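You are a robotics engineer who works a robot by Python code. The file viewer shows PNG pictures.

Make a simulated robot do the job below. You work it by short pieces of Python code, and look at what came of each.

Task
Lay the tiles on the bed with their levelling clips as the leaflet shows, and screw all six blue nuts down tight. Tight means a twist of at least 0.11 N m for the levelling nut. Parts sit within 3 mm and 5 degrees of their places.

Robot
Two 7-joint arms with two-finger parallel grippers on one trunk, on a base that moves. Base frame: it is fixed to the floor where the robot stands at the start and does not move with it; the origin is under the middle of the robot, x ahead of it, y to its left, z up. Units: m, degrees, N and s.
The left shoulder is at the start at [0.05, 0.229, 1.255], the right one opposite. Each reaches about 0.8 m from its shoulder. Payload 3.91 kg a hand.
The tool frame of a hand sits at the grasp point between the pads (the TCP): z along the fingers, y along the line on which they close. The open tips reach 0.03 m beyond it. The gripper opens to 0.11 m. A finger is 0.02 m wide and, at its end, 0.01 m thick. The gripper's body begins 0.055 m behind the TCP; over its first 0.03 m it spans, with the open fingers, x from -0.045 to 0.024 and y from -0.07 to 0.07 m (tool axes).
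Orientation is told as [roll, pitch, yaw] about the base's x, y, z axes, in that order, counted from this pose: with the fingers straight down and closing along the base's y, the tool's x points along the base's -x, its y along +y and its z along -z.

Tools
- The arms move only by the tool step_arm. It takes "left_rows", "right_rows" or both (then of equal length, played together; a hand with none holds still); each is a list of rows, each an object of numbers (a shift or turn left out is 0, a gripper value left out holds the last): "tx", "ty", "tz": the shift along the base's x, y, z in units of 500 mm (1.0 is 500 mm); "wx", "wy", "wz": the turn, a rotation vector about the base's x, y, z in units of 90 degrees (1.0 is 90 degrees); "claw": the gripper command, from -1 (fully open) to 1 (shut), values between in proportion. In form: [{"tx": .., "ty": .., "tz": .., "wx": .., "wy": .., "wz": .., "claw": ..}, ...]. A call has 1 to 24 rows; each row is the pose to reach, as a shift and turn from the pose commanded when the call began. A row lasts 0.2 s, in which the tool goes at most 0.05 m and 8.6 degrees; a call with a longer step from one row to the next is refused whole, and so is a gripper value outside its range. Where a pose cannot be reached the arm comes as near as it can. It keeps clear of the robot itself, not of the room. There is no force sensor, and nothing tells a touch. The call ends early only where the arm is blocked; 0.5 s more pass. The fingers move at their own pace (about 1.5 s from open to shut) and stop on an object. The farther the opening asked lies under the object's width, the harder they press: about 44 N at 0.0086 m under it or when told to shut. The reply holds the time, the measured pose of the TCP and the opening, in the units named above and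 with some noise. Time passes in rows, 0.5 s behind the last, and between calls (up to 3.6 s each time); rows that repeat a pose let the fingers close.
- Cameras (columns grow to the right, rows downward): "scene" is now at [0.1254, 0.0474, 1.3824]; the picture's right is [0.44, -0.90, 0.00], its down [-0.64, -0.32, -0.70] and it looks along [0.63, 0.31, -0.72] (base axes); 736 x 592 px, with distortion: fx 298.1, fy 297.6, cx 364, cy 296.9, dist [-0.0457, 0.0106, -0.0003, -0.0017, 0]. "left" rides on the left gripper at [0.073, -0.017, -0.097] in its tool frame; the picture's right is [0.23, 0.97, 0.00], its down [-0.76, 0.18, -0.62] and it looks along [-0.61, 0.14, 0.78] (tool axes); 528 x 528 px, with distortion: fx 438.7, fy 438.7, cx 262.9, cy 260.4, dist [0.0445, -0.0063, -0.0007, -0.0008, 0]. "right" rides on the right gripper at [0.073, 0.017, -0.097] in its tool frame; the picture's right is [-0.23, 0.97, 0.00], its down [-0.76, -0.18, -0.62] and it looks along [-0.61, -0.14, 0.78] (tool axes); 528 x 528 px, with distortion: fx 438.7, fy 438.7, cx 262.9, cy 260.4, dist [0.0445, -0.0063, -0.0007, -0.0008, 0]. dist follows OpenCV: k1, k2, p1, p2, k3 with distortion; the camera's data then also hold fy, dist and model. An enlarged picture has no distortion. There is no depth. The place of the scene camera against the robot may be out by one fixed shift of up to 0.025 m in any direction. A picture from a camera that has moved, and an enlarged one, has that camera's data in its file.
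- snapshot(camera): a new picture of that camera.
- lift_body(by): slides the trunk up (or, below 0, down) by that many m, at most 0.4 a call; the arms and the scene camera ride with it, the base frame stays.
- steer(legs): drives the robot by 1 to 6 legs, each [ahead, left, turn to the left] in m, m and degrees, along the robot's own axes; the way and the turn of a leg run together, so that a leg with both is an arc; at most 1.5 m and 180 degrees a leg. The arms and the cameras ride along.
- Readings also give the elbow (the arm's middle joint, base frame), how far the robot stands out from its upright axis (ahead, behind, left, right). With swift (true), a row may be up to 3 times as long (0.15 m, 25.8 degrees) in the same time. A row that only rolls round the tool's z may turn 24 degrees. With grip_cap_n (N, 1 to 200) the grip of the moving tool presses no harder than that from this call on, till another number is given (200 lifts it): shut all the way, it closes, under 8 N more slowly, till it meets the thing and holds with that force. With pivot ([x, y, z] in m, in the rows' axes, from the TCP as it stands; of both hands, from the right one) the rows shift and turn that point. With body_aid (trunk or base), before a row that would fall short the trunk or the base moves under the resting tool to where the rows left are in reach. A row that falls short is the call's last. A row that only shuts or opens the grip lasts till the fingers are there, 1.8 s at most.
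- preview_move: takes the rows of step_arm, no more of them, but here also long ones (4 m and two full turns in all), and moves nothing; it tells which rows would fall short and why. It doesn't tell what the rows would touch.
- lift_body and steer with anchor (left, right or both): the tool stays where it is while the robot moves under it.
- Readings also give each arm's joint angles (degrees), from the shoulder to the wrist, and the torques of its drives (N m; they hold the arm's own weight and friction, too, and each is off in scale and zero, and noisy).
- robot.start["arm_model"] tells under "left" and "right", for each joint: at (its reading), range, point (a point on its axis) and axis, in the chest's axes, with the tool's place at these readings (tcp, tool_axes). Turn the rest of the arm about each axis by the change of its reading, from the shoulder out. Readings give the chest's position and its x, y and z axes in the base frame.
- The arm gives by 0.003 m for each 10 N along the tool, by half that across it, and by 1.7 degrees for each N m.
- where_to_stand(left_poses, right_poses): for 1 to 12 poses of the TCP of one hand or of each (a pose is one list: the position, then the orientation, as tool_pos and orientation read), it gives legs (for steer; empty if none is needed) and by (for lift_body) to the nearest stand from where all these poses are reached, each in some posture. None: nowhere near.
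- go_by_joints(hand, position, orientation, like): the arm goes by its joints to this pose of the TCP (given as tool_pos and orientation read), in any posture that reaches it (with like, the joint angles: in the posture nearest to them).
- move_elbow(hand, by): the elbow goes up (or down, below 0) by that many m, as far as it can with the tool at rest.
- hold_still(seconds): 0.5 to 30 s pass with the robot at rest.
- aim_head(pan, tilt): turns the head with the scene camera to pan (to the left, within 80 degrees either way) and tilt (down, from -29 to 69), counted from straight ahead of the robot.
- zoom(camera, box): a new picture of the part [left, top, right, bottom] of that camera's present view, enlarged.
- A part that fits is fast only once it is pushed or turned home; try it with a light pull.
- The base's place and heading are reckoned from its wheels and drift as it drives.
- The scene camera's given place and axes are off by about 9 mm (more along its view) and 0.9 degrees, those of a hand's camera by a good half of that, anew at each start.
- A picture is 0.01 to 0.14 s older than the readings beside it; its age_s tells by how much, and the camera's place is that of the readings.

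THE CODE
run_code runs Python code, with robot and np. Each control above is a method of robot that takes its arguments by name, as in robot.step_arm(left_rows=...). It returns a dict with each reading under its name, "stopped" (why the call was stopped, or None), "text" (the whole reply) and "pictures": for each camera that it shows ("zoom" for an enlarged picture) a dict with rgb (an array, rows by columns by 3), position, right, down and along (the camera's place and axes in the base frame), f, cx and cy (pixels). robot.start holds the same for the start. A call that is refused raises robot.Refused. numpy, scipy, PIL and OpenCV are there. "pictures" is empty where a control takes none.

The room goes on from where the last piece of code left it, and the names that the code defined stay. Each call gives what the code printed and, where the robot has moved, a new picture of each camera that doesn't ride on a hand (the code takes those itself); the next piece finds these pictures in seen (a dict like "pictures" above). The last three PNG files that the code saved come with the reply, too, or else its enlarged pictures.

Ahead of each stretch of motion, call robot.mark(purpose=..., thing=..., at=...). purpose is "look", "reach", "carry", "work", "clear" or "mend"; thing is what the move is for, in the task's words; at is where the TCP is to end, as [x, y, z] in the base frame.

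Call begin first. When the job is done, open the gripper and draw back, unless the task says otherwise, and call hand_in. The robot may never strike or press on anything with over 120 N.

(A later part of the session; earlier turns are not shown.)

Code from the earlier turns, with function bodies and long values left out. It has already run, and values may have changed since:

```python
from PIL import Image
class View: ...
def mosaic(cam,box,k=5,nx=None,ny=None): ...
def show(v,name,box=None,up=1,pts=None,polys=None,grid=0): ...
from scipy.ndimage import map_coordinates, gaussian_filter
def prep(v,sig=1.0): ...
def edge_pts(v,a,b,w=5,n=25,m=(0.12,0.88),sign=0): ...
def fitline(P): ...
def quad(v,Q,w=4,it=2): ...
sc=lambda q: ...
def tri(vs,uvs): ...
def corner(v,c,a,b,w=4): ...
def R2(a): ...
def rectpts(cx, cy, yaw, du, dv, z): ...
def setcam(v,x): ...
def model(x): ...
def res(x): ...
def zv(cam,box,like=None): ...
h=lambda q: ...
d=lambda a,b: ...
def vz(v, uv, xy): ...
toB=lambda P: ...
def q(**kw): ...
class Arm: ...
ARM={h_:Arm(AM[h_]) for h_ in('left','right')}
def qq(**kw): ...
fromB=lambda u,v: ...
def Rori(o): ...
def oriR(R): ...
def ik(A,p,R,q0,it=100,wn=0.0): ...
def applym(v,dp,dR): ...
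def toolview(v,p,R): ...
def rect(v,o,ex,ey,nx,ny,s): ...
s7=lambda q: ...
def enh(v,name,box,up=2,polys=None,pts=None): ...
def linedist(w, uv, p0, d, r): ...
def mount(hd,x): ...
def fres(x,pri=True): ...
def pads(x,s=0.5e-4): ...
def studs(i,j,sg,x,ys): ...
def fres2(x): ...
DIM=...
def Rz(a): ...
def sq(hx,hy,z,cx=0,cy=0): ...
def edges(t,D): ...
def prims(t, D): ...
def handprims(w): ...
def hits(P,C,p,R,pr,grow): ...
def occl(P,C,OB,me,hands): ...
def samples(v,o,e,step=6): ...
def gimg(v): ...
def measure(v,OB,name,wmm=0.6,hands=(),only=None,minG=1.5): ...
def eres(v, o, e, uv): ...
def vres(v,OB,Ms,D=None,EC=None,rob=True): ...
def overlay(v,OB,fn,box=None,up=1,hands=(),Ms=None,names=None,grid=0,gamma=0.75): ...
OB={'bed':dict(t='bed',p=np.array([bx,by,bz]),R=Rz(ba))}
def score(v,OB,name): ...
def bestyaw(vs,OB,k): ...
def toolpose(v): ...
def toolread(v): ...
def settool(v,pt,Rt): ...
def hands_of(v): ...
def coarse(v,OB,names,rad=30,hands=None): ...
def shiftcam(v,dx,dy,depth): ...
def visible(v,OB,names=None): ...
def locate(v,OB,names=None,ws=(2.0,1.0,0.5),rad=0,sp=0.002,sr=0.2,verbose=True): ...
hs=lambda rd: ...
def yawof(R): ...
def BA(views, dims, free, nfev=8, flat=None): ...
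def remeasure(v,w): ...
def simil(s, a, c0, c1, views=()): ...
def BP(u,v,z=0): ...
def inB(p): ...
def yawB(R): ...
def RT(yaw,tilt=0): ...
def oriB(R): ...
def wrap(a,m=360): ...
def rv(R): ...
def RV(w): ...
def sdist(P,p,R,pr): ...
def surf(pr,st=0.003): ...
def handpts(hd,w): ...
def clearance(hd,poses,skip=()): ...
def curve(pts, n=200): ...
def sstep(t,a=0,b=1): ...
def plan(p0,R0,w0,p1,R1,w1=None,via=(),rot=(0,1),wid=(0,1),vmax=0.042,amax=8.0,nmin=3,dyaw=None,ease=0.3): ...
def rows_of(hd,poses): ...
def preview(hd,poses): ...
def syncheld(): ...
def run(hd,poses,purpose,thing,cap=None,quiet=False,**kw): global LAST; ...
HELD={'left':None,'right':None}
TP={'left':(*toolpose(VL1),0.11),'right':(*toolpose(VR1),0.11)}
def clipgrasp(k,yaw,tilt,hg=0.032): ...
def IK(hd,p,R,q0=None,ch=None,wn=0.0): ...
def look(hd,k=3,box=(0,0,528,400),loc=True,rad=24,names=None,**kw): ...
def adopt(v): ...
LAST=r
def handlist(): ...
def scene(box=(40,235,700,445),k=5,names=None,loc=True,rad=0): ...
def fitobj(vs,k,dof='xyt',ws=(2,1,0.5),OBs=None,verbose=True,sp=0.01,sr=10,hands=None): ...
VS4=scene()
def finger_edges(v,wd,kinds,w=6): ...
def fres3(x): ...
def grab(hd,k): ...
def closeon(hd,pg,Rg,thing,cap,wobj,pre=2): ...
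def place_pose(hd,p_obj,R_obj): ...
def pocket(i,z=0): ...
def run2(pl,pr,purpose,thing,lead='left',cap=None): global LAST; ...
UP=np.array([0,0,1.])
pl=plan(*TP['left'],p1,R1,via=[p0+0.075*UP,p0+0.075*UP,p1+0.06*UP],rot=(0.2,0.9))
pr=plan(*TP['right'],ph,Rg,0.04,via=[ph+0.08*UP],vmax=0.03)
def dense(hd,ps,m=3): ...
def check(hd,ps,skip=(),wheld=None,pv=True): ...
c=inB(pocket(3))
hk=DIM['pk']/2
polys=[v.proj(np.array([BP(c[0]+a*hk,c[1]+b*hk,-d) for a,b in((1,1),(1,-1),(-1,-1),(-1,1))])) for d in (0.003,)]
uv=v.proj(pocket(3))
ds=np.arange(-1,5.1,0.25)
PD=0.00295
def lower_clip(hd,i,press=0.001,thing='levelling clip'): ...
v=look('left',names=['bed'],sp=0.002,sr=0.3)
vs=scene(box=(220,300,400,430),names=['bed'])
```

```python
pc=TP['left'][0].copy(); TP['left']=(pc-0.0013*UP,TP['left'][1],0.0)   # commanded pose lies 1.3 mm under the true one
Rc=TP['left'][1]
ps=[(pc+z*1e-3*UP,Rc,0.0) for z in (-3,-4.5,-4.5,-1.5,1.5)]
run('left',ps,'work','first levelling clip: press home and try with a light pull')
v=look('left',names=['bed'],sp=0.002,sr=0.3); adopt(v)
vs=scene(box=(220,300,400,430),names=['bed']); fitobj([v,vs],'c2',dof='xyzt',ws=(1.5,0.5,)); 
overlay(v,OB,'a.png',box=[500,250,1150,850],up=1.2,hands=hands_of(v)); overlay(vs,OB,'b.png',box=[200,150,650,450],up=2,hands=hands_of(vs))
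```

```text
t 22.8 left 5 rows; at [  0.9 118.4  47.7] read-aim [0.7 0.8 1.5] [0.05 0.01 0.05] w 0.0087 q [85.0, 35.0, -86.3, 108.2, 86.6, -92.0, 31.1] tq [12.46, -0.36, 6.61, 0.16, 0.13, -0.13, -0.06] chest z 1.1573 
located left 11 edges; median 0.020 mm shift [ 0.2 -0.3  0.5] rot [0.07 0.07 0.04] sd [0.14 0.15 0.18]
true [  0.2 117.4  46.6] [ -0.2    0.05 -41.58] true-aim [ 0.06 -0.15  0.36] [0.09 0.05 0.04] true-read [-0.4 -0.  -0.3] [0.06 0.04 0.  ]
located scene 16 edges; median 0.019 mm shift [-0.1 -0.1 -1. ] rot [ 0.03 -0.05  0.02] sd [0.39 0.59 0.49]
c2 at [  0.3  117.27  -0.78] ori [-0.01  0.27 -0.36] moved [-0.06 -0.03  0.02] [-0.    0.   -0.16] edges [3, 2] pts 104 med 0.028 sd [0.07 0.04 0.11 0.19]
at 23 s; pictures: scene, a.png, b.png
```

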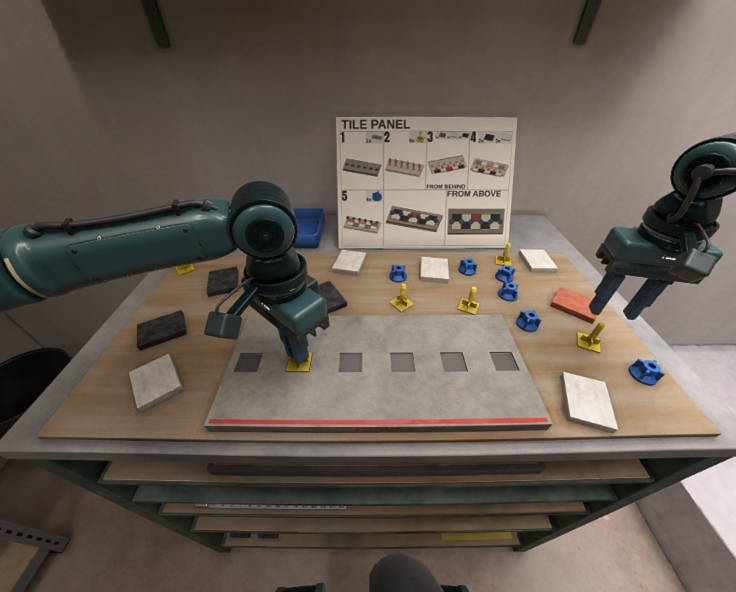

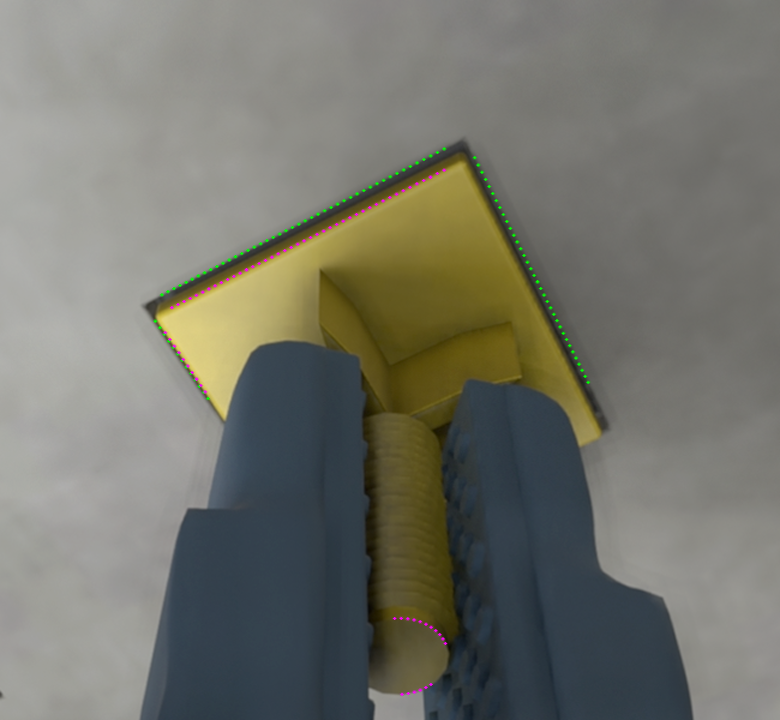

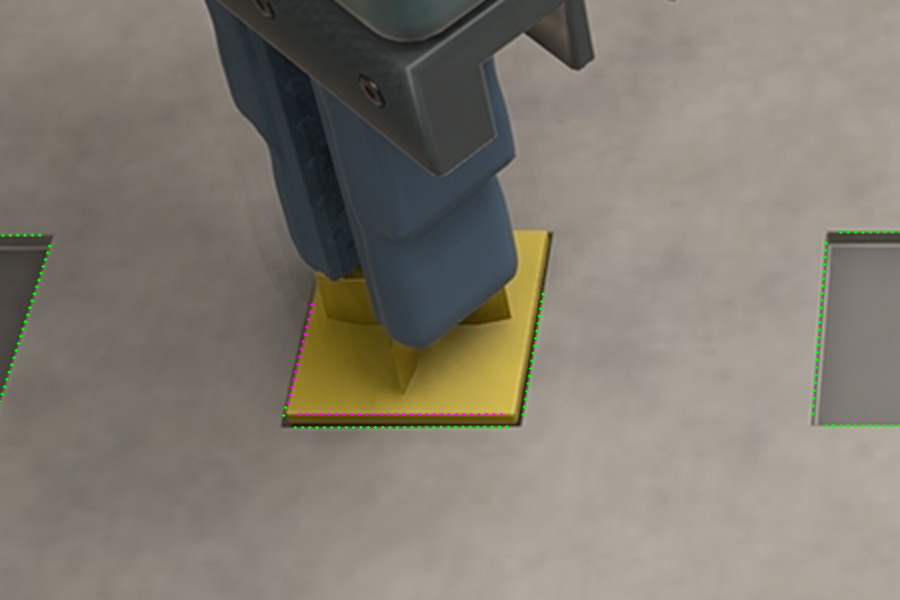

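```python
PD=0.0027
grab('left','c2')
p1,R1=place_pose('left',pocket(2,-PD-0.0006),OB['bed']['R'])
run('left',plan(*TP['left'],p1,R1,nmin=2),'carry','first levelling clip into its pocket')
def seated(k,i): OB[k]=dict(t='clip',p=pocket(i,-PD),R=OB['bed']['R']@Rz(np.radians(90*round(yawB(OB[k]['R'])/90))),ontable=False)
def release(hd,w,thing):
    p,R,_=TP[hd]; HELD[hd]=None; return run(hd,[(p,R,w)],'clear',thing,quiet=True)
release('left',0.032,'first levelling clip'); seated('c2',2)
pg,Rg=clipgrasp('c1',16.5,23,0.033); ph=pg-0.04*Rg[:,2]; p0=TP['left'][0]
ps=plan(*TP['left'],ph,Rg,0.036,via=[p0+0.075*UP,p0+0.075*UP,ph-0.06*Rg[:,2]],rot=(0.25,0.9))
check('left',ps); print(IK('left',pg,Rg))
```

```text
t 23.7 left 2 rows; at [ -0.5 118.1  44.6] read-aim [-0.2  0.6  0.6] [-0.03 -0.05 -0.05] w 0.0087 q [84.8, 35.1, -86.4, 108.4, 86.1, -91.7, 31.6] tq [12.48, -0.58, 6.59, 0.43, 0.1, -0.19, -0.04] chest z 1.1574 
left 14 rows; clear: hand-c2 7.8@3 hand-bed 19.2@0 hand-c1 19.7@41 hand-board 36.5@0 hand-d2 56.9@41 | every row is in reach
(array([ 82.6,  35.1, -81.6,  38.9,  74.7, -66.3,  21.5]), np.float64(0.0), array([-0.109,  0.399,  0.218]))
at 24 s; pictures: scene
```

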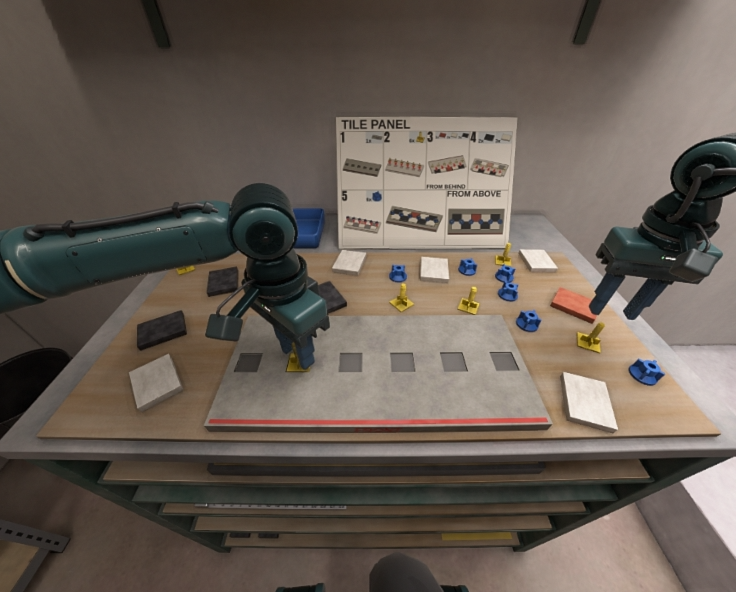

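```python
run('left',ps,'reach','second levelling clip')
v=look('left',names=['c1','d2'],sp=0.002,sr=0.25); adopt(v)
vs=scene(box=(100,235,400,430),names=['bed','d2','d3','d1','w1']); fitobj([vs],'c2',dof='xyt',ws=(1,0.5,))
overlay(v,OB,'a.png',up=0.7,hands=hands_of(v)); overlay(vs,OB,'b.png',up=0.9,hands=hands_of(vs))
```

```text
t 27.8 left 14 rows; at [248.5 419.1  68. ] read-aim [0.8 0.4 1.1] [-0.06 -0.12 -0.11] w 0.0358 q [84.9, 40.1, -79.1, 49.2, 72.2, -72.2, 26.0] tq [14.99, 0.33, 4.78, 1.06, -0.15, 0.31, 0.05] chest z 1.1545 
located left 7 edges; median 0.021 mm shift [0.1 0.5 0.6] rot [-0.06 -0.02 -0.02] sd [0.35 0.36 0.2 ]
true [247.9 419.1  67.5] [ -0.07 -22.98  16.51] true-aim [0.25 0.36 0.57] [-0.07  0.   -0.02] true-read [-0.7 -0.7 -1.7] [0.01 0.23 0.04]
located scene 35 edges; median 0.032 mm shift [-0.2  0.1 -0.6] rot [ 0.   -0.02  0.  ] sd [0.18 0.16 0.2 ]
c2 at [  0.38 117.09  -2.7 ] ori [ 0.   0.  -0.2] moved [ 0.38 -0.28  0.  ] [ 0.   0.  -0.2] edges [6] pts 127 med 0.045 sd [0.05 0.05 0.34]
at 28 s; pictures: scene, a.png, b.png
```

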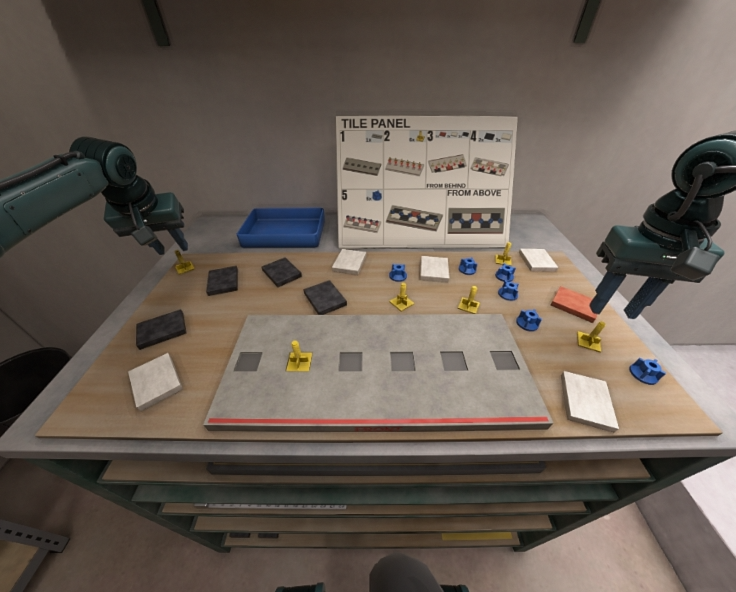

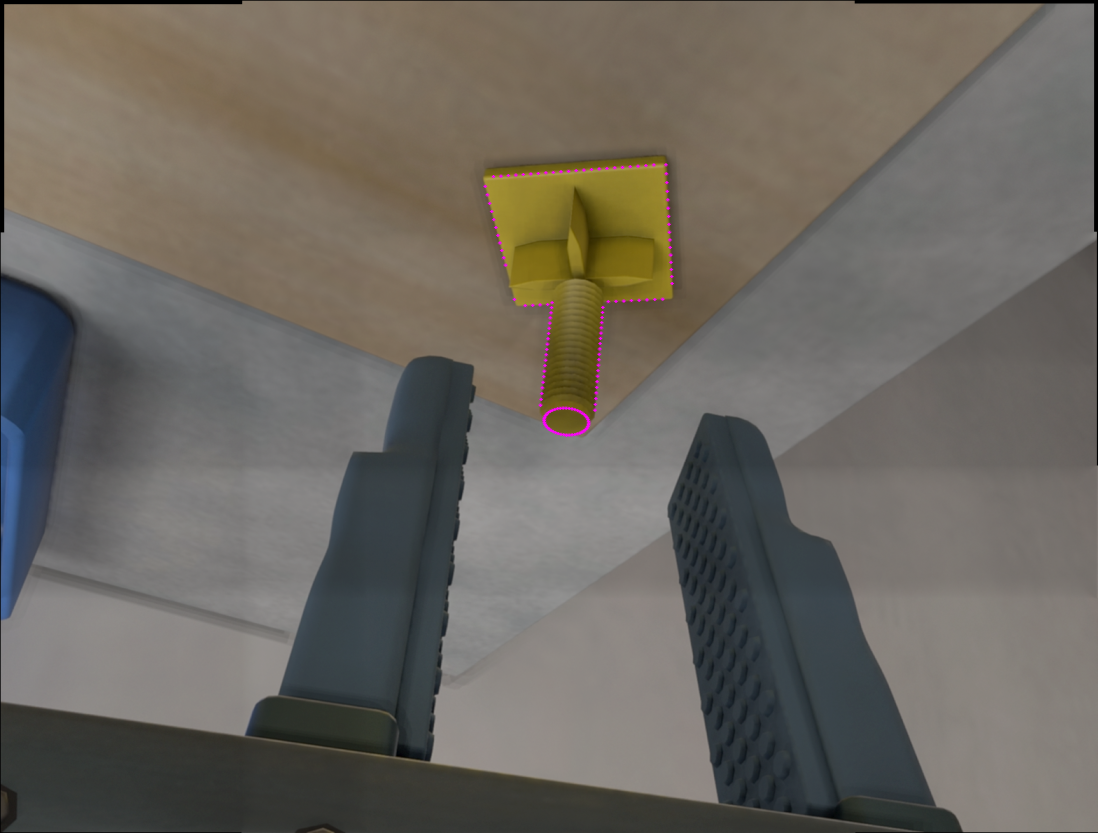

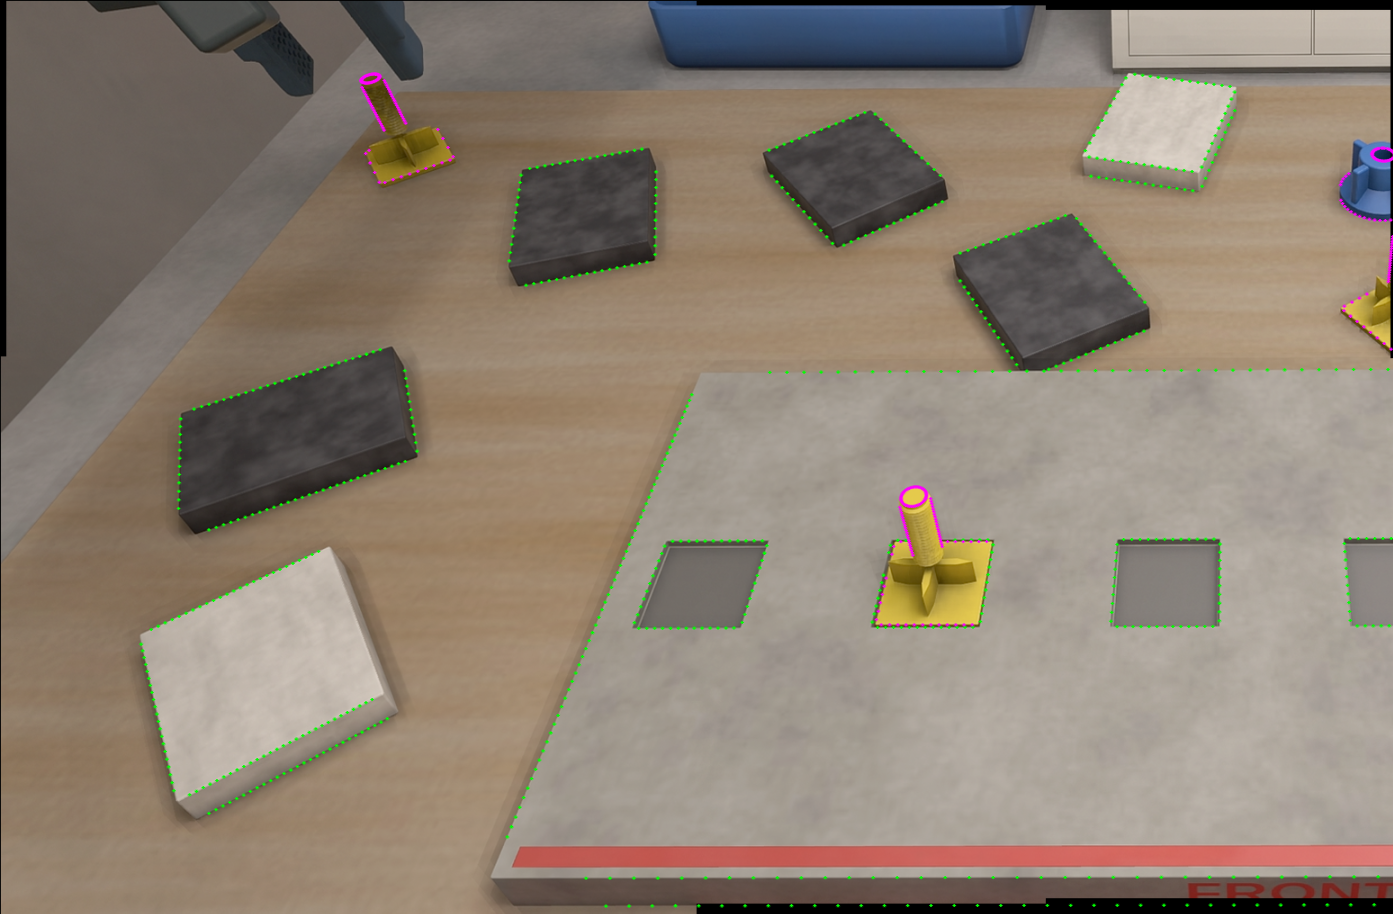

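```python
def take(hd,k,pg,Rg,thing,cap,nmin=5):
    p0=TP[hd][0]; ax=Rg[:,2]; d=(pg-p0)@ax
    ps=plan(*TP[hd],pg,Rg,via=[pg-0.7*d*ax,pg-0.4*d*ax],rot=(0,0.5),vmax=0.02,nmin=nmin); ps.append((pg,Rg,0.0))
    r=run(hd,ps,'reach',thing,cap=cap); grab(hd,k); return r
def heldlook(hd,names,dof='xyt',**kw):
    k=HELD[hd][0]; v=look(hd,names=names,**kw); adopt(v); fitobj([v],k,dof=dof,ws=(1.2,0.5),sp=0.003,sr=3); grab(hd,k); print('held at',np.round(HELD[hd][1]*1000,2)); return v
def carry_clip(hd,i,thing,h0=0.075,h1=0.06,dyaw=None,go=True):
    k=HELD[hd][0]; yw=yawB(OB[k]['R']); tgt=90*round(yw/90) if dyaw is None else 90*round((yw+dyaw)/90)
    p1,R1=place_pose(hd,pocket(i,0.005),OB['bed']['R']@Rz(np.radians(tgt))); p0=TP[hd][0]
    ps=plan(*TP[hd],p1,R1,via=[p0+h0*UP,p0+h0*UP,p1+h1*UP,p1+h1*UP],rot=(0.2,0.85)); print(np.round(oriB(R1),1)); check(hd,ps,wheld=0.01)
    if go: run(hd,ps,'carry',thing+' to its pocket')
    return ps
pg,Rg=clipgrasp('c1',16.5,23,0.033)
take('left','c1',pg,Rg,'second levelling clip',20)
v=look('left',loc=False); fitobj([v],'c1',dof='xyt',ws=(1.2,0.5),sp=0.003,sr=3); grab('left','c1'); print(HELD['left'][1]*1000)
overlay(v,OB,'a.png',up=0.6,hands=hands_of(v))
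ps=carry_clip('left',1,'second levelling clip',go=False)
```

```text
t 31.1 left 6 rows; at [263.3 424.4  31.8] read-aim [0.7 1.2 1.7] [-0.06 -0.12 -0.11] w 0.0081 q [82.0, 35.2, -79.7, 39.1, 73.4, -66.8, 21.3] tq [16.07, 0.58, 4.05, 1.03, -0.15, 0.23, 0.03] chest z 1.1565 
c1 at [269.5  425.39 -17.63] ori [ 0.    0.   37.91] moved [0.82 0.42 0.  ] [0.   0.   0.39] edges [4] pts 113 med 0.055 sd [0.04 0.05 0.25]
[12.0585  0.1667 46.7314]
[  0.  -23.  -21.4]
left 13 rows; clear: c1-board 4.9@0 c1-bed 5.3@38 hand-board 21.1@0 hand-bed 21.5@38 c1-c2 44.9@38 | every row is in reach
at 31 s; pictures: scene, a.png
```

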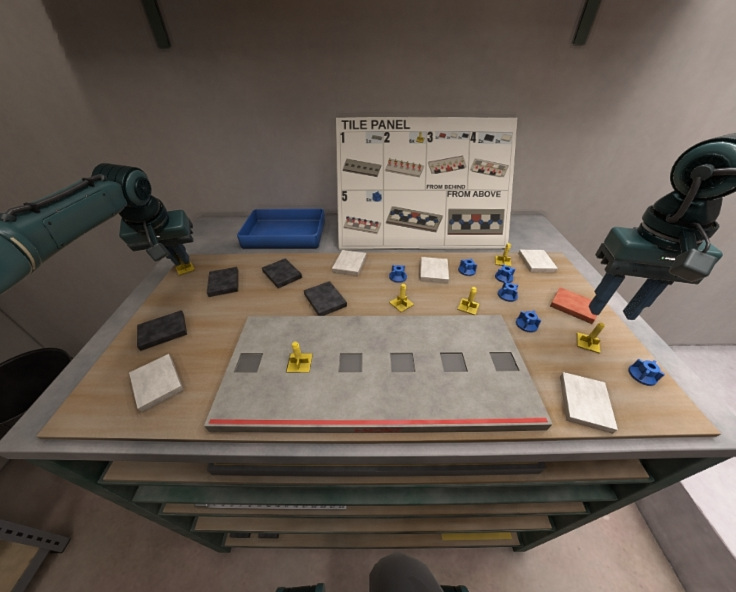

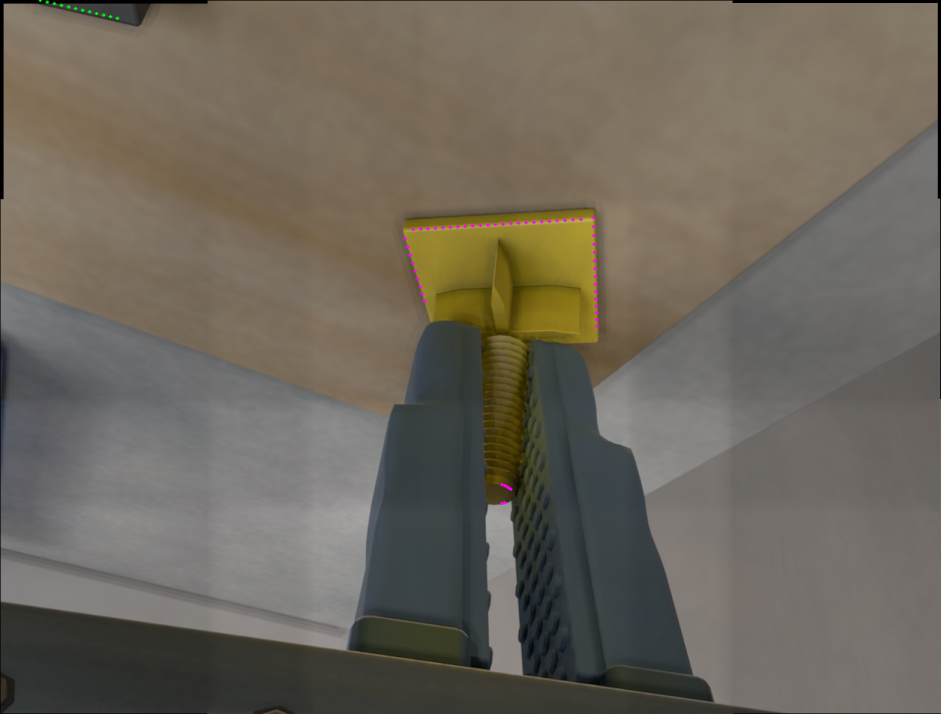

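```python
def sbox(p,rx=75,ry=60):
    v=View(None,298.1,364,296.9,VSC.pos,VSC.R); uv=v.proj(p); return (uv[0]-rx,uv[1]-ry,uv[0]+rx,uv[1]+ry)
VSC=VS4
def hoverfit(hd,dof='xyzt',names=None,rx=130,show_=True):
    k=HELD[hd][0]; names=names or [n for n in OB if n!=k and OB[n]['t'] in('bed','tile','dtile')]
    v=look(hd,names=names,sp=0.002,sr=0.25); adopt(v)
    vs=scene(box=sbox(OB[k]['p'],rx,75),names=names)
    fitobj([v,vs],k,dof=dof,ws=(1.5,0.8,0.5),sp=0.002,sr=2); grab(hd,k); print('held at',np.round(HELD[hd][1]*1000,2))
    if show_: both(v,vs,k)
    return v,vs
def both(v,vs,k,fn='a.png',r=0.06):
    ims=[]
    for w in (v,vs):
        uv=w.proj(OB[k]['p']); s=r*w.f/((OB[k]['p']-w.pos)@w.R[:,2]); im=overlay(w,OB,None,box=[uv[0]-s,uv[1]-s,uv[0]+s,uv[1]+s],up=400/s,hands=hands_of(w))
        c=np.zeros((800,800,3),np.uint8); c[:im.shape[0],:im.shape[1]]=im[:800,:800]; ims.append(c)
    Image.fromarray(np.hstack(ims)).save(fn)
run('left',ps,'carry','second levelling clip to its pocket')
v,vs=hoverfit('left'); print(inB(pocket(1))*1000)
```

```text
t 34.3 left 13 rows; at [ -6.3 197.1  51.6] read-aim [ 0.4 -0.9 -1.1] [-0.23 -0.34  0.1 ] w 0.0081 q [80.6, 61.0, -84.3, 130.0, 67.5, -75.2, 49.2] tq [9.42, 1.37, 6.14, 0.51, -0.17, 0.13, -0.04] chest z 1.156 
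located left 14 edges; median 0.026 mm shift [-2.4 -0.4 -1.9] rot [-0.18 -0.42 -0.1 ] sd [0.07 0.09 0.11]
true [ -8.8 198.   51.5] [ -0.18 -23.43 -21.44] true-aim [-2.07 -0.08 -1.18] [-0.31 -0.34 -0.1 ] true-read [-0.8  0.4 -0.8] [ 0.1   0.13 -0.01]
located scene 24 edges; median 0.041 mm shift [-0.1  0.1 -0.4] rot [ 0.    0.   -0.01] sd [0.22 0.25 0.32]
c1 at [ -2.2  195.45   4.24] ori [-0.31 -0.34 -0.08] moved [-0.41  0.19  0.37] [ 0.   -0.    0.02] edges [4, 3] pts 149 med 0.057 sd [0.09 0.04 0.07 0.22]
held at [12.33  0.19 46.21]
[  0.    195.608   0.   ]
at 34 s; pictures: scene, a.png
```

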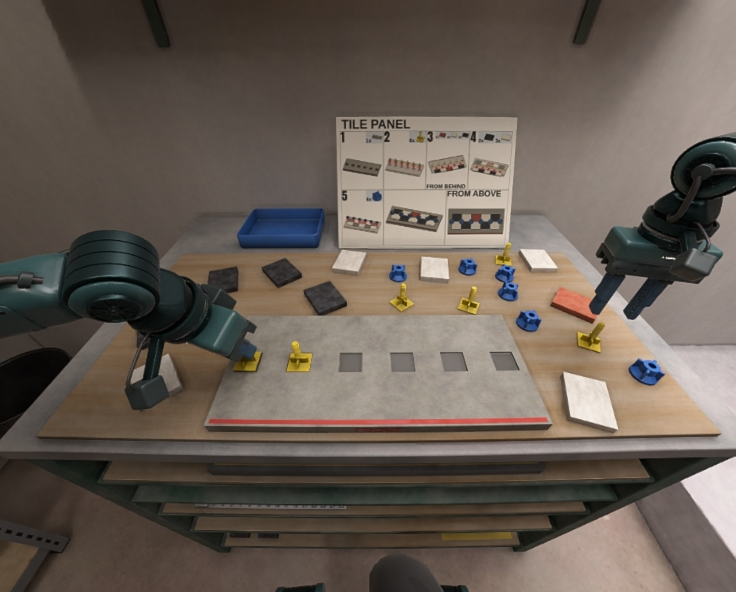

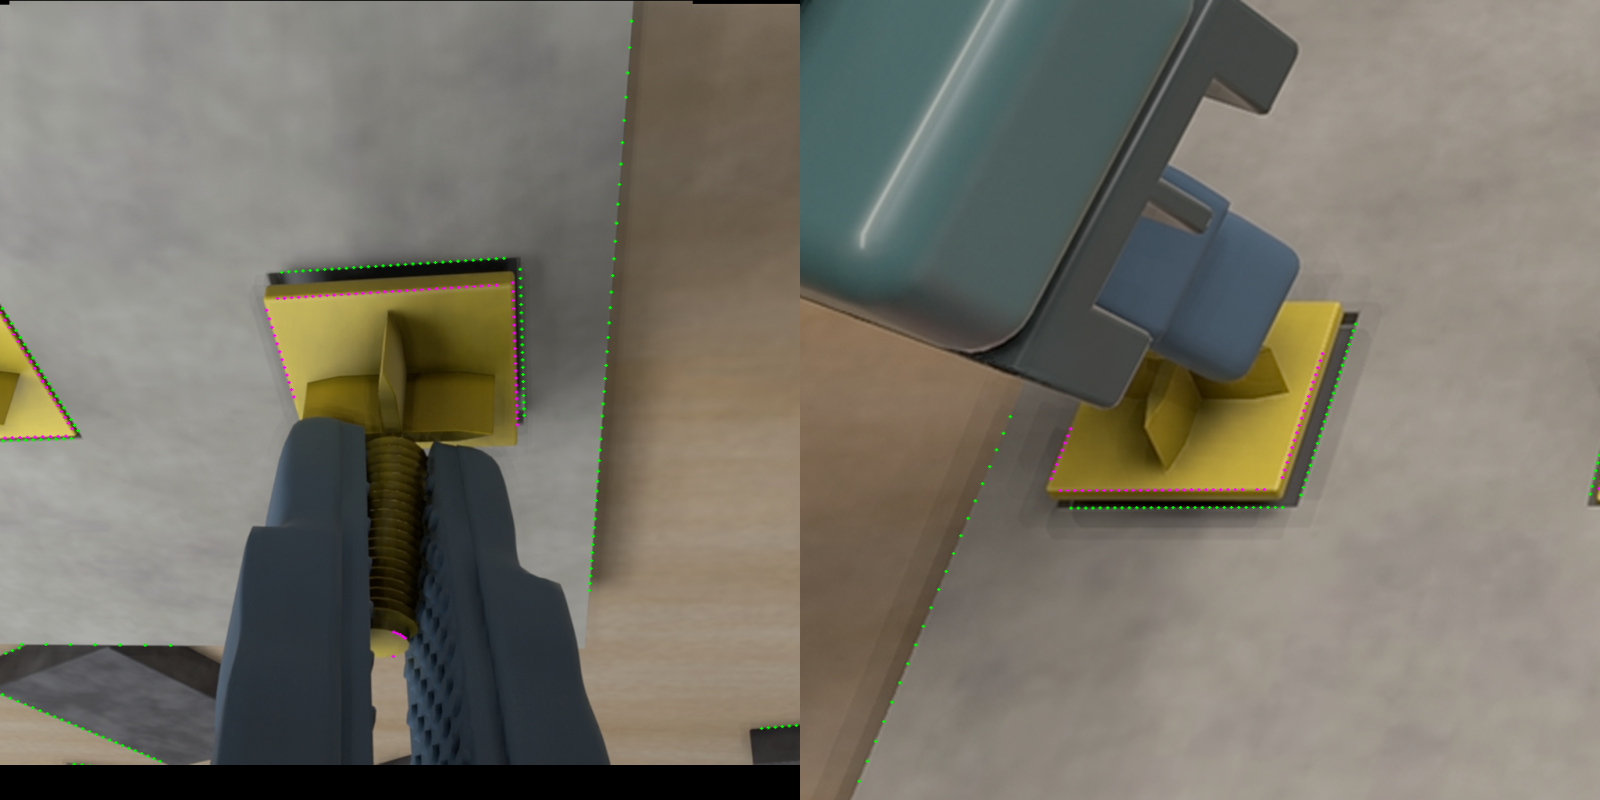

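```python
def seat_and_check(hd,i,thing):
    k=HELD[hd][0]; lower_clip(hd,i,0.0007,thing); aim=TP[hd]
    v,vs=hoverfit(hd,dof='xyzt'); q=inB(OB[k]['p'])-inB(pocket(i,-PD)); print('seat error mm',np.round(q*1000,2))
    TP[hd]=(np.r_[TP[hd][0][:2],aim[0][2]],TP[hd][1],aim[2])
    return np.abs(q[:2]).max()<0.0009 and abs(q[2])<0.0006
ok=seat_and_check('left',1,'second levelling clip'); print(ok)
def tilegrasp(k,psi,tilt=0,off=(0,0),low=0.0017,o=None):
    o=o or OB[k]; R=RT(psi,tilt); t=np.radians(tilt); tip=o['p']+o['R']@[off[0],off[1],0]+[0,0,low+0.01*np.sin(t)]
    tip=tip+OB['bed']['R']@Rz(np.radians(psi))@[0.004*np.sin(t)/0.44,0,0]*(1 if tilt else 0)
    return tip-0.03*R[:,2],R
def slot(row,j,du=0,z=0): return BP(row*(DIM['pit']-DIM['TL']+DIM['TW'])/2+row*du,(3-j)*DIM['pit'],z)
def IKs(hd,p,R,turn=0,q0=None):
    ch=np.array(LAST['chest position']); C=Rz(np.radians(turn))@np.array(LAST['chest axes']).T
    q_,e,el=ik(ARM[hd],C.T@(p-ch),C.T@R,q0 or ([85,30,-90,90,85,-88,30] if hd=='left' else [90,30,-95,90,-90,85,-110]),120,0.15); return np.round(q_).astype(int),round(e*1000,1),np.round(inB(C@el+ch),2)
so=lambda row,j,du=0:dict(p=slot(row,j,du),R=OB['bed']['R'])
print('square stand')
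for nm,hd,g in(('d3','left',tilegrasp('d3',38.5,13)),('d2','left',tilegrasp('d2',17.5,13)),('B1','left',tilegrasp(None,-90,13,o=so(1,1))),('B5','left',tilegrasp(None,-90,13,o=so(1,5,0.02)))): print(nm,hd,IKs(hd,*g))
for turn in (20,25):
  print('turn',turn)
  for nm,hd,g in(('w2','right',tilegrasp('w2',-13.8,12)),('w4','right',tilegrasp('w4',-1.7,10)),('r','right',tilegrasp('r',49.9)),('r','right',tilegrasp('r',-130.1)),('B2','right',tilegrasp(None,-90,12,o=so(1,2))),('B4','right',tilegrasp(None,-90,10,o=so(1,4))),
     ('w3','right',tilegrasp('w3',-99.2)),('w3','right',tilegrasp('w3',80.8)),('w5','right',tilegrasp('w5',70.6)),('w5','right',tilegrasp('w5',-109.4)),('d4','right',tilegrasp('d4',-59.3)),('F3','right',tilegrasp(None,0,o=so(-1,3))),('F4','right',tilegrasp(None,0,o=so(-1,4,0.08))),('F5','right',tilegrasp(None,0,o=so(-1,5,0.02))),
     ('w1','left',tilegrasp('w1',-51.2)),('d1','left',tilegrasp('d1',29.8)),('F1','left',tilegrasp(None,0,o=so(-1,1))),('F2','left',tilegrasp(None,0,o=so(-1,2,0.08))),('F2','left',tilegrasp(None,0,o=so(-1,2,0.03))),
     ('P1','right',(pocket(1,0.06),RT(0))),('P6','right',(pocket(6,0.06),RT(0))),('n1','right',(OB['n1']['p']+0.04*UP,RT(0))),('n6','right',(OB['n6']['p']+0.04*UP,RT(0)))): print(nm,hd,IKs(hd,*g,turn))
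```

```text
t 35.6 left 5 rows; at [ -4.6 196.9  46.2] read-aim [ 1.7 -1.   2.3] [0.24 0.12 0.03] w 0.0081 q [80.0, 60.1, -84.8, 128.8, 66.9, -75.2, 48.9] tq [8.96, 0.49, 6.01, 0.36, -0.4, 0.25, -0.03] chest z 1.156 
located left 15 edges; median 0.027 mm shift [1.  0.1 1.3] rot [ 0.18  0.25 -0.05] sd [0.08 0.07 0.13]
true [ -5.5 197.9  44.8] [  0.18 -22.75 -21.55] true-aim [ 0.77 -0.02  0.88] [ 0.25  0.18 -0.05] true-read [-1.1  0.2 -0.5] [ 0.04  0.01 -0.05]
located scene 24 edges; median 0.036 mm shift [-0.1 -0.1 -0.4] rot [0.01 0.   0.  ] sd [0.27 0.27 0.38]
c1 at [  0.59 195.74  -2.56] ori [ 0.25  0.18 -0.02] moved [-0.04 -0.05 -0.01] [-0.   -0.    0.03] edges [3, 3] pts 112 med 0.044 sd [0.09 0.05 0.06 0.24]
held at [12.35  0.13 46.22]
seat error mm [0.59 0.13 0.14]
True
square stand
d3 left (array([ 83,  14, -83,  42,  70, -83,  67]), np.float64(0.0), array([-0.07,  0.29,  0.21]))
d2 left (array([ 81,  36, -82,  60,  73, -79,  42]), np.float64(0.0), array([-0.11,  0.4 ,  0.21]))
B1 left (array([ 82,  47, -85, 105,  91, -79, -33]), np.float64(0.0), array([-0.15,  0.45,  0.22]))
B5 left (array([ 84,  -9, -87,  62,  87, -79, -20]), np.float64(0.0), array([-0.07,  0.17,  0.22]))
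turn 20
w2 right (array([  87,   13,  -95,   37,  -98,   78, -120]), np.float64(0.0), array([ 0.01, -0.13,  0.23]))
w4 right (array([  82,   62,  -85,   48,  -92,   76, -172]), np.float64(0.0), array([-0.05, -0.38,  0.23]))
r right (array([  78,   86,  -85,   86,  -90,   83, -172]), np.float64(0.0), array([-0.15, -0.47,  0.24]))
r right (array([ 69,  86, -76,  86, -91,  83, -31]), np.float64(0.0), array([-0.15, -0.47,  0.24]))
B2 right (array([  99,   20, -107,   92,  -82,   88,    1]), np.float64(0.0), array([ 0.01, -0.17,  0.29]))
B4 right (array([  97,   51, -104,  116,  -91,   90,   -5]), np.float64(0.0), array([-0.02, -0.33,  0.27]))
w3 right (array([ 87,  43, -94,  59, -89,  84, -44]), np.float64(0.0), array([ 0.  , -0.29,  0.24]))
w3 right (array([  86,   43,  -92,   59,  -90,   85, -172]), np.float64(0.1), array([ 0.  , -0.29,  0.23]))
w5 right (array([  42,  114,  -64,  138,  -92,   64, -172]), np.float64(0.0), array([-0.26, -0.49,  0.33]))
w5 right (array([ 49, 113, -69, 138, -93,  67, -22]), np.float64(0.0), array([-0.26, -0.49,  0.32]))
d4 right (array([ 89,  19, -98,  64, -87,  83, -56]), np.float64(0.0), array([ 0.02, -0.17,  0.24]))
F3 right (array([  94,   44, -100,  123,  -91,   83,  -80]), np.float64(0.0), array([-0.  , -0.3 ,  0.26]))
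F4 right (array([ 90,  59, -97, 144, -96,  86, -72]), np.float64(12.2), array([-0.04, -0.37,  0.24]))
F5 right (array([ 78,  80, -83, 140, -96,  88, -99]), np.float64(0.0), array([-0.12, -0.45,  0.23]))
w1 left (array([ 87,  40, -94,  96,  87, -85, -15]), np.float64(0.0), array([-0.28,  0.5 ,  0.23]))
d1 left (array([ 85,  24, -89,  59,  86, -87,  45]), np.float64(0.0), array([-0.22,  0.44,  0.22]))
F1 left (array([ 92,  17, -97,  98,  91, -83,  61]), np.float64(0.0), array([-0.19,  0.41,  0.26]))
F2 left (array([ 94,   8, -99, 111,  91, -81,  82]), np.float64(0.0), array([-0.17,  0.37,  0.27]))
F2 left (array([ 93,   6, -98, 100,  92, -82,  73]), np.float64(0.0), array([-0.16,  0.36,  0.26]))
P1 right (array([  98,    7, -100,   82,  -81,   82,  -86]), np.float64(0.0), array([ 0.  , -0.1 ,  0.29]))
P6 right (array([  80,   84,  -79,  130,  -90,   91, -114]), np.float64(0.0), array([-0.14, -0.46,  0.24]))
n1 right (array([  89,   35,  -96,   61,  -88,   84, -134]), np.float64(0.0), array([ 0.01, -0.25,  0.24]))
n6 right (array([  49,  118,  -72,  116,  -82,   65, -160]), np.float64(0.0), array([-0.28, -0.49,  0.34]))
turn 25
w2 right (array([  88,   24,  -96,   49,  -98,   78, -114]), np.float64(0.0), array([ 0.03, -0.15,  0.23]))
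w4 right (array([  78,   72,  -82,   54,  -93,   75, -171]), np.float64(0.0), array([-0.05, -0.39,  0.23]))
r right (array([  75,   95,  -85,   89,  -88,   81, -172]), np.float64(0.0), array([-0.15, -0.46,  0.25]))
r right (array([ 59,  95, -70,  89, -87,  79, -31]), np.float64(0.0), array([-0.15, -0.46,  0.26]))
B2 right (array([  99,   27, -107,   98,  -83,   88,    4]), np.float64(0.0), array([ 0.03, -0.17,  0.29]))
B4 right (array([  95,   59, -102,  121,  -92,   92,   -4]), np.float64(0.0), array([-0.01, -0.34,  0.26]))
w3 right (array([ 87,  53, -93,  66, -90,  84, -42]), np.float64(0.0), array([ 0.01, -0.31,  0.23]))
w3 right (array([  86,   53,  -92,   66,  -90,   84, -172]), np.float64(0.0), array([ 0.01, -0.31,  0.23]))
w5 right (array([  43,  123,  -71,  140,  -91,   57, -172]), np.float64(0.0), array([-0.25, -0.47,  0.37]))
w5 right (array([ 49, 122, -75, 140, -92,  61, -25]), np.float64(0.0), array([-0.26, -0.47,  0.35]))
d4 right (array([ 90,  28, -98,  72, -88,  82, -52]), np.float64(0.0), array([ 0.03, -0.17,  0.24]))
F3 right (array([ 92,  51, -98, 128, -93,  84, -78]), np.float64(0.0), array([ 0.01, -0.3 ,  0.25]))
F4 right (array([ 86,  67, -94, 144, -97,  88, -71]), np.float64(34.6), array([-0.03, -0.37,  0.24]))
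F5 right (array([ 68,  89, -75, 144, -96,  86, -99]), np.float64(0.0), array([-0.12, -0.45,  0.24]))
w1 left (array([ 87,  32, -94,  90,  88, -85, -18]), np.float64(0.0), array([-0.29,  0.48,  0.23]))
d1 left (array([ 84,  14, -87,  50,  85, -87,  40]), np.float64(0.0), array([-0.22,  0.41,  0.22]))
F1 left (array([ 92,  10, -97,  93,  91, -84,  58]), np.float64(0.0), array([-0.21,  0.4 ,  0.26]))
F2 left (array([ 94,   3, -98, 107,  92, -81,  78]), np.float64(0.0), array([-0.19,  0.36,  0.27]))
F2 left (array([ 92,   0, -97,  95,  92, -83,  70]), np.float64(0.0), array([-0.18,  0.35,  0.26]))
P1 right (array([  99,   14, -101,   88,  -81,   82,  -82]), np.float64(0.0), array([ 0.02, -0.1 ,  0.29]))
P6 right (array([  67,   94,  -67,  134,  -89,   89, -114]), np.float64(0.0), array([-0.14, -0.46,  0.26]))
n1 right (array([  89,   45,  -95,   68,  -89,   84, -131]), np.float64(0.0), array([ 0.02, -0.26,  0.24]))
n6 right (array([  51,  126,  -79,  117,  -79,   61, -164]), np.float64(0.0), array([-0.28, -0.47,  0.35]))
at 36 s; pictures: scene, a.png
```

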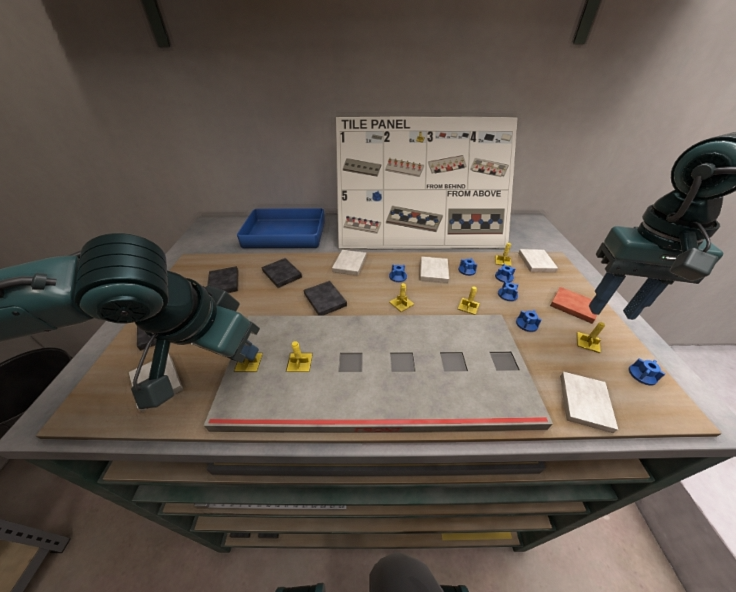

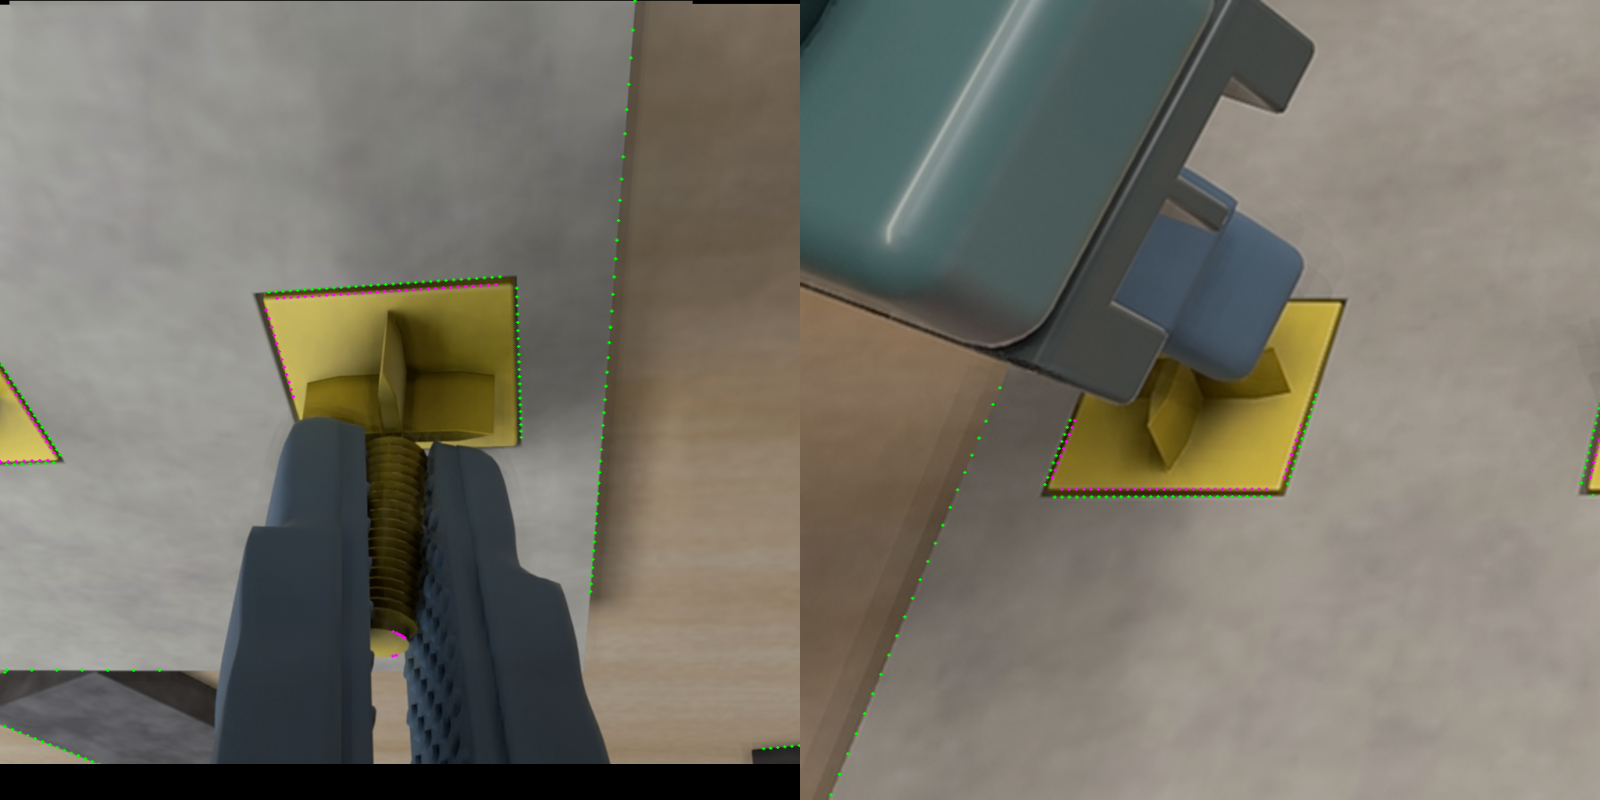

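```python
def letgo_clip(hd,i,thing):
    k=HELD[hd][0]; o=OB[k]; release(hd,0.032,thing); OB[k]=dict(t='clip',p=np.r_[o['p'][:2],pocket(i,-PD)[2]],R=Rz(yawof(o['R'])),ontable=False)
def reach(hd,ph,Rg,w,thing,h0=0.075,h1=0.05,rot=(0.25,0.9),wid=(0.3,0.9),go=True,dyaw=None,skip=(),purpose='reach'):
    p0,R0,_=TP[hd]; a=UP*0.5-R0[:,2]*0.5
    ps=plan(*TP[hd],ph,Rg,w,via=[p0+h0*a,p0+h0*a,ph-h1*Rg[:,2]],rot=rot,wid=wid,dyaw=dyaw); check(hd,ps,skip=skip)
    if go: run(hd,ps,purpose,thing)
    return ps
letgo_clip('left',1,'second levelling clip')
pg,Rg=tilegrasp('d3',38.5,13)
ps=reach('left',pg-0.05*Rg[:,2],Rg,0.078,'dark tile',go=False)
vr=look('right',sp=0.002,sr=0.25); adopt(vr); overlay(vr,OB,'a.png',up=0.7,hands=hands_of(vr))
```

```text
left 12 rows; clear: hand-c1 7.4@0 hand-bed 17.6@0 hand-board 34.9@0 hand-c2 37.5@0 hand-d3 40.3@35 | every row is in reach
located right 21 edges; median 0.051 mm shift [ 1.5 -1.8 -0.6] rot [0.09 0.29 0.1 ] sd [0.1  0.12 0.09]
true [  48.6 -366.2   84.4] [  0.12   0.28 -12.9 ] true-aim [ 0.45 -1.81 -0.95] [0.18 0.24 0.1 ] true-read [-0.5 -1.1  0.1] [0.08 0.13 0.24]
at 36 s; pictures: scene, a.png
```

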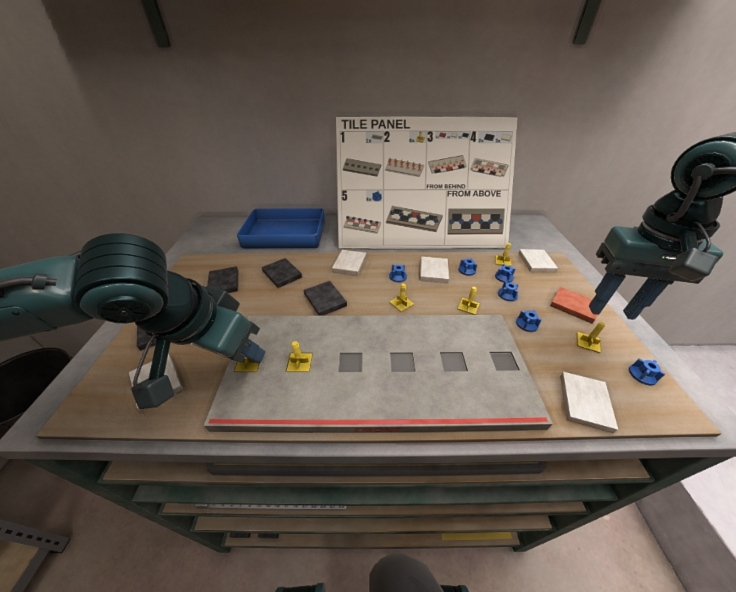

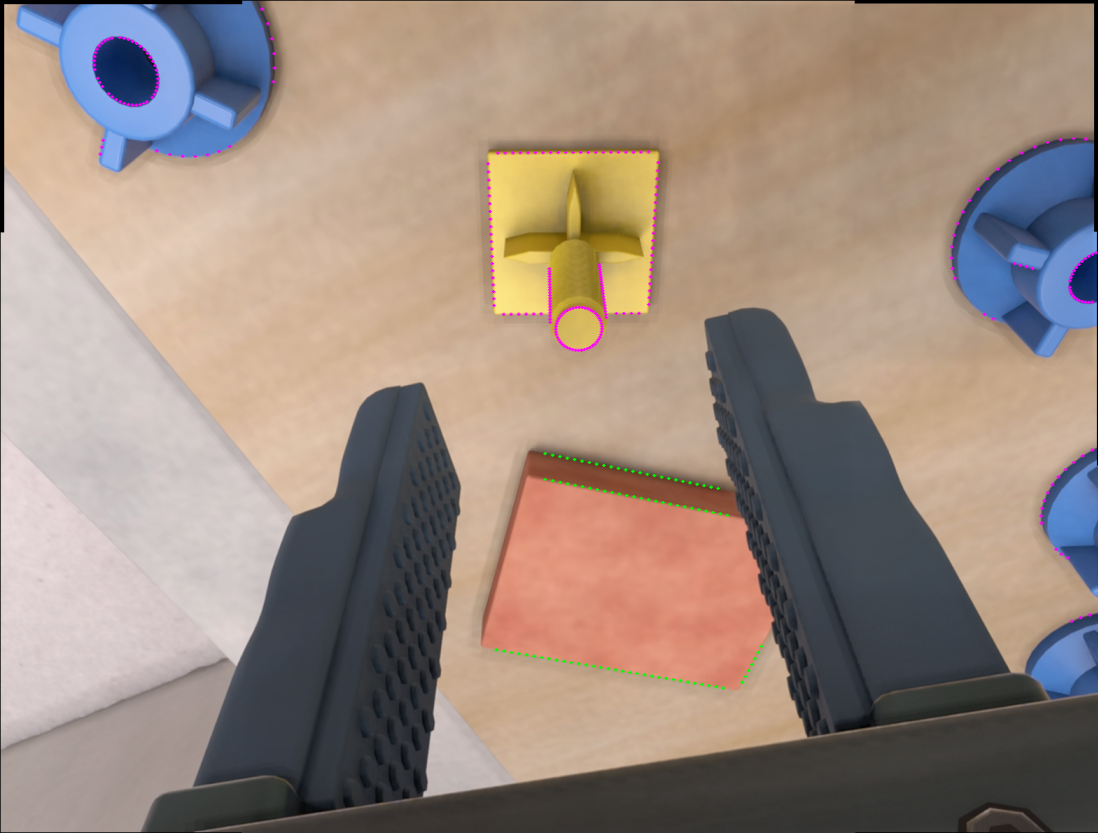

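```python
run('left',ps,'reach','dark tile')
def clip_cycle_a(hd,k,i,yaw,tilt,thing,dyaw=None,h0=0.075,h1=0.06):
    pg,Rg=clipgrasp(k,yaw,tilt,0.032+0.001*(tilt>10)); take(hd,k,pg,Rg,thing,20)
    if not 0.007<LAST[hd+'_width']<0.0105: raise RuntimeError('grip width')
    v=look(hd,loc=False,box=(130,60,400,330)); fitobj([v],k,dof='xyt',ws=(1.5,0.5),sp=0.003,sr=3); grab(hd,k); print(HELD[hd][1]*1000)
    carry_clip(hd,i,thing,dyaw=dyaw,h0=h0,h1=h1)
    v,vs=hoverfit(hd); print('off',np.round((inB(OB[k]['p'])-inB(pocket(i)))*1000,2)); return v,vs
v,vs=clip_cycle_a('right','c5',6,-13,0,'third levelling clip')
```

```text
t 39.4 left 12 rows; at [234.3 189.2  65.1] read-aim [1.8 1.  0.9] [-0.05  0.22 -0.05] w 0.0782 q [87.7, 14.8, -83.1, 46.1, 72.0, -88.6, 68.9] tq [17.02, 0.29, 4.44, 1.25, -0.14, -0.03, -0.04] chest z 1.1548 
t 42.6 right 6 rows; at [  49.6 -361.3   31.5] read-aim [1.5 3.  1.2] [-0.48 -0.3  -0.08] w 0.0086 q [111.1, 62.0, -123.0, 95.6, -81.9, 75.1, -136.9] tq [10.23, -2.02, 5.88, -0.28, 0.2, -0.01, 0.18] chest z 1.1548 
c5 at [  47.97 -364.51  -17.63] ori [ 0.    0.   62.32] moved [-0.15 -0.15  0.  ] [ 0.   0.  -1.4] edges [4] pts 100 med 0.100 sd [0.04 0.05 0.26]
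[ 0.1104 -0.1794 48.    ]
[ 0.   0.  14.7]
right 9 rows; clear: c5-board 4.7@0 c5-bed 5.3@26 hand-board 22.7@0 hand-bed 23.3@26 c5-r 37.0@0 | every row is in reach
t 44.9 right 9 rows; at [   0.2 -192.9   52.9] read-aim [ 0.1  2.5 -0.1] [ 0.1  -0.39 -0.26] w 0.0085 q [112.2, 47.1, -118.2, 113.3, -80.8, 73.5, -133.0] tq [10.36, -0.36, 5.69, -0.34, 0.18, -0.09, 0.19] chest z 1.156 
located right 8 edges; median 0.014 mm shift [-1.   0.8 -0.6] rot [ 0.26 -0.12 -0.08] sd [0.46 0.22 0.18]
true [  -0.3 -194.1   52.6] [ 0.15 -0.25 14.6 ] true-aim [-0.32  1.3  -0.38] [ 0.21 -0.2  -0.08] true-read [-0.9 -2.   0.1] [-0.04  0.2   0.19]
located scene 23 edges; median 0.033 mm shift [-0.4  0.1 -0.5] rot [-0.   -0.03  0.  ] sd [0.26 0.31 0.34]
c5 at [  -0.58 -194.06    5.18] ori [-0.2  -0.21 90.9 ] moved [-0.43  0.07  0.56] [0.   0.   0.98] edges [4, 3] pts 155 med 0.070 sd [0.06 0.04 0.1  0.21]
held at [ 0.51 -0.   47.44]
off [-0.58  1.54  5.18]
at 45 s; pictures: scene, a.png
```

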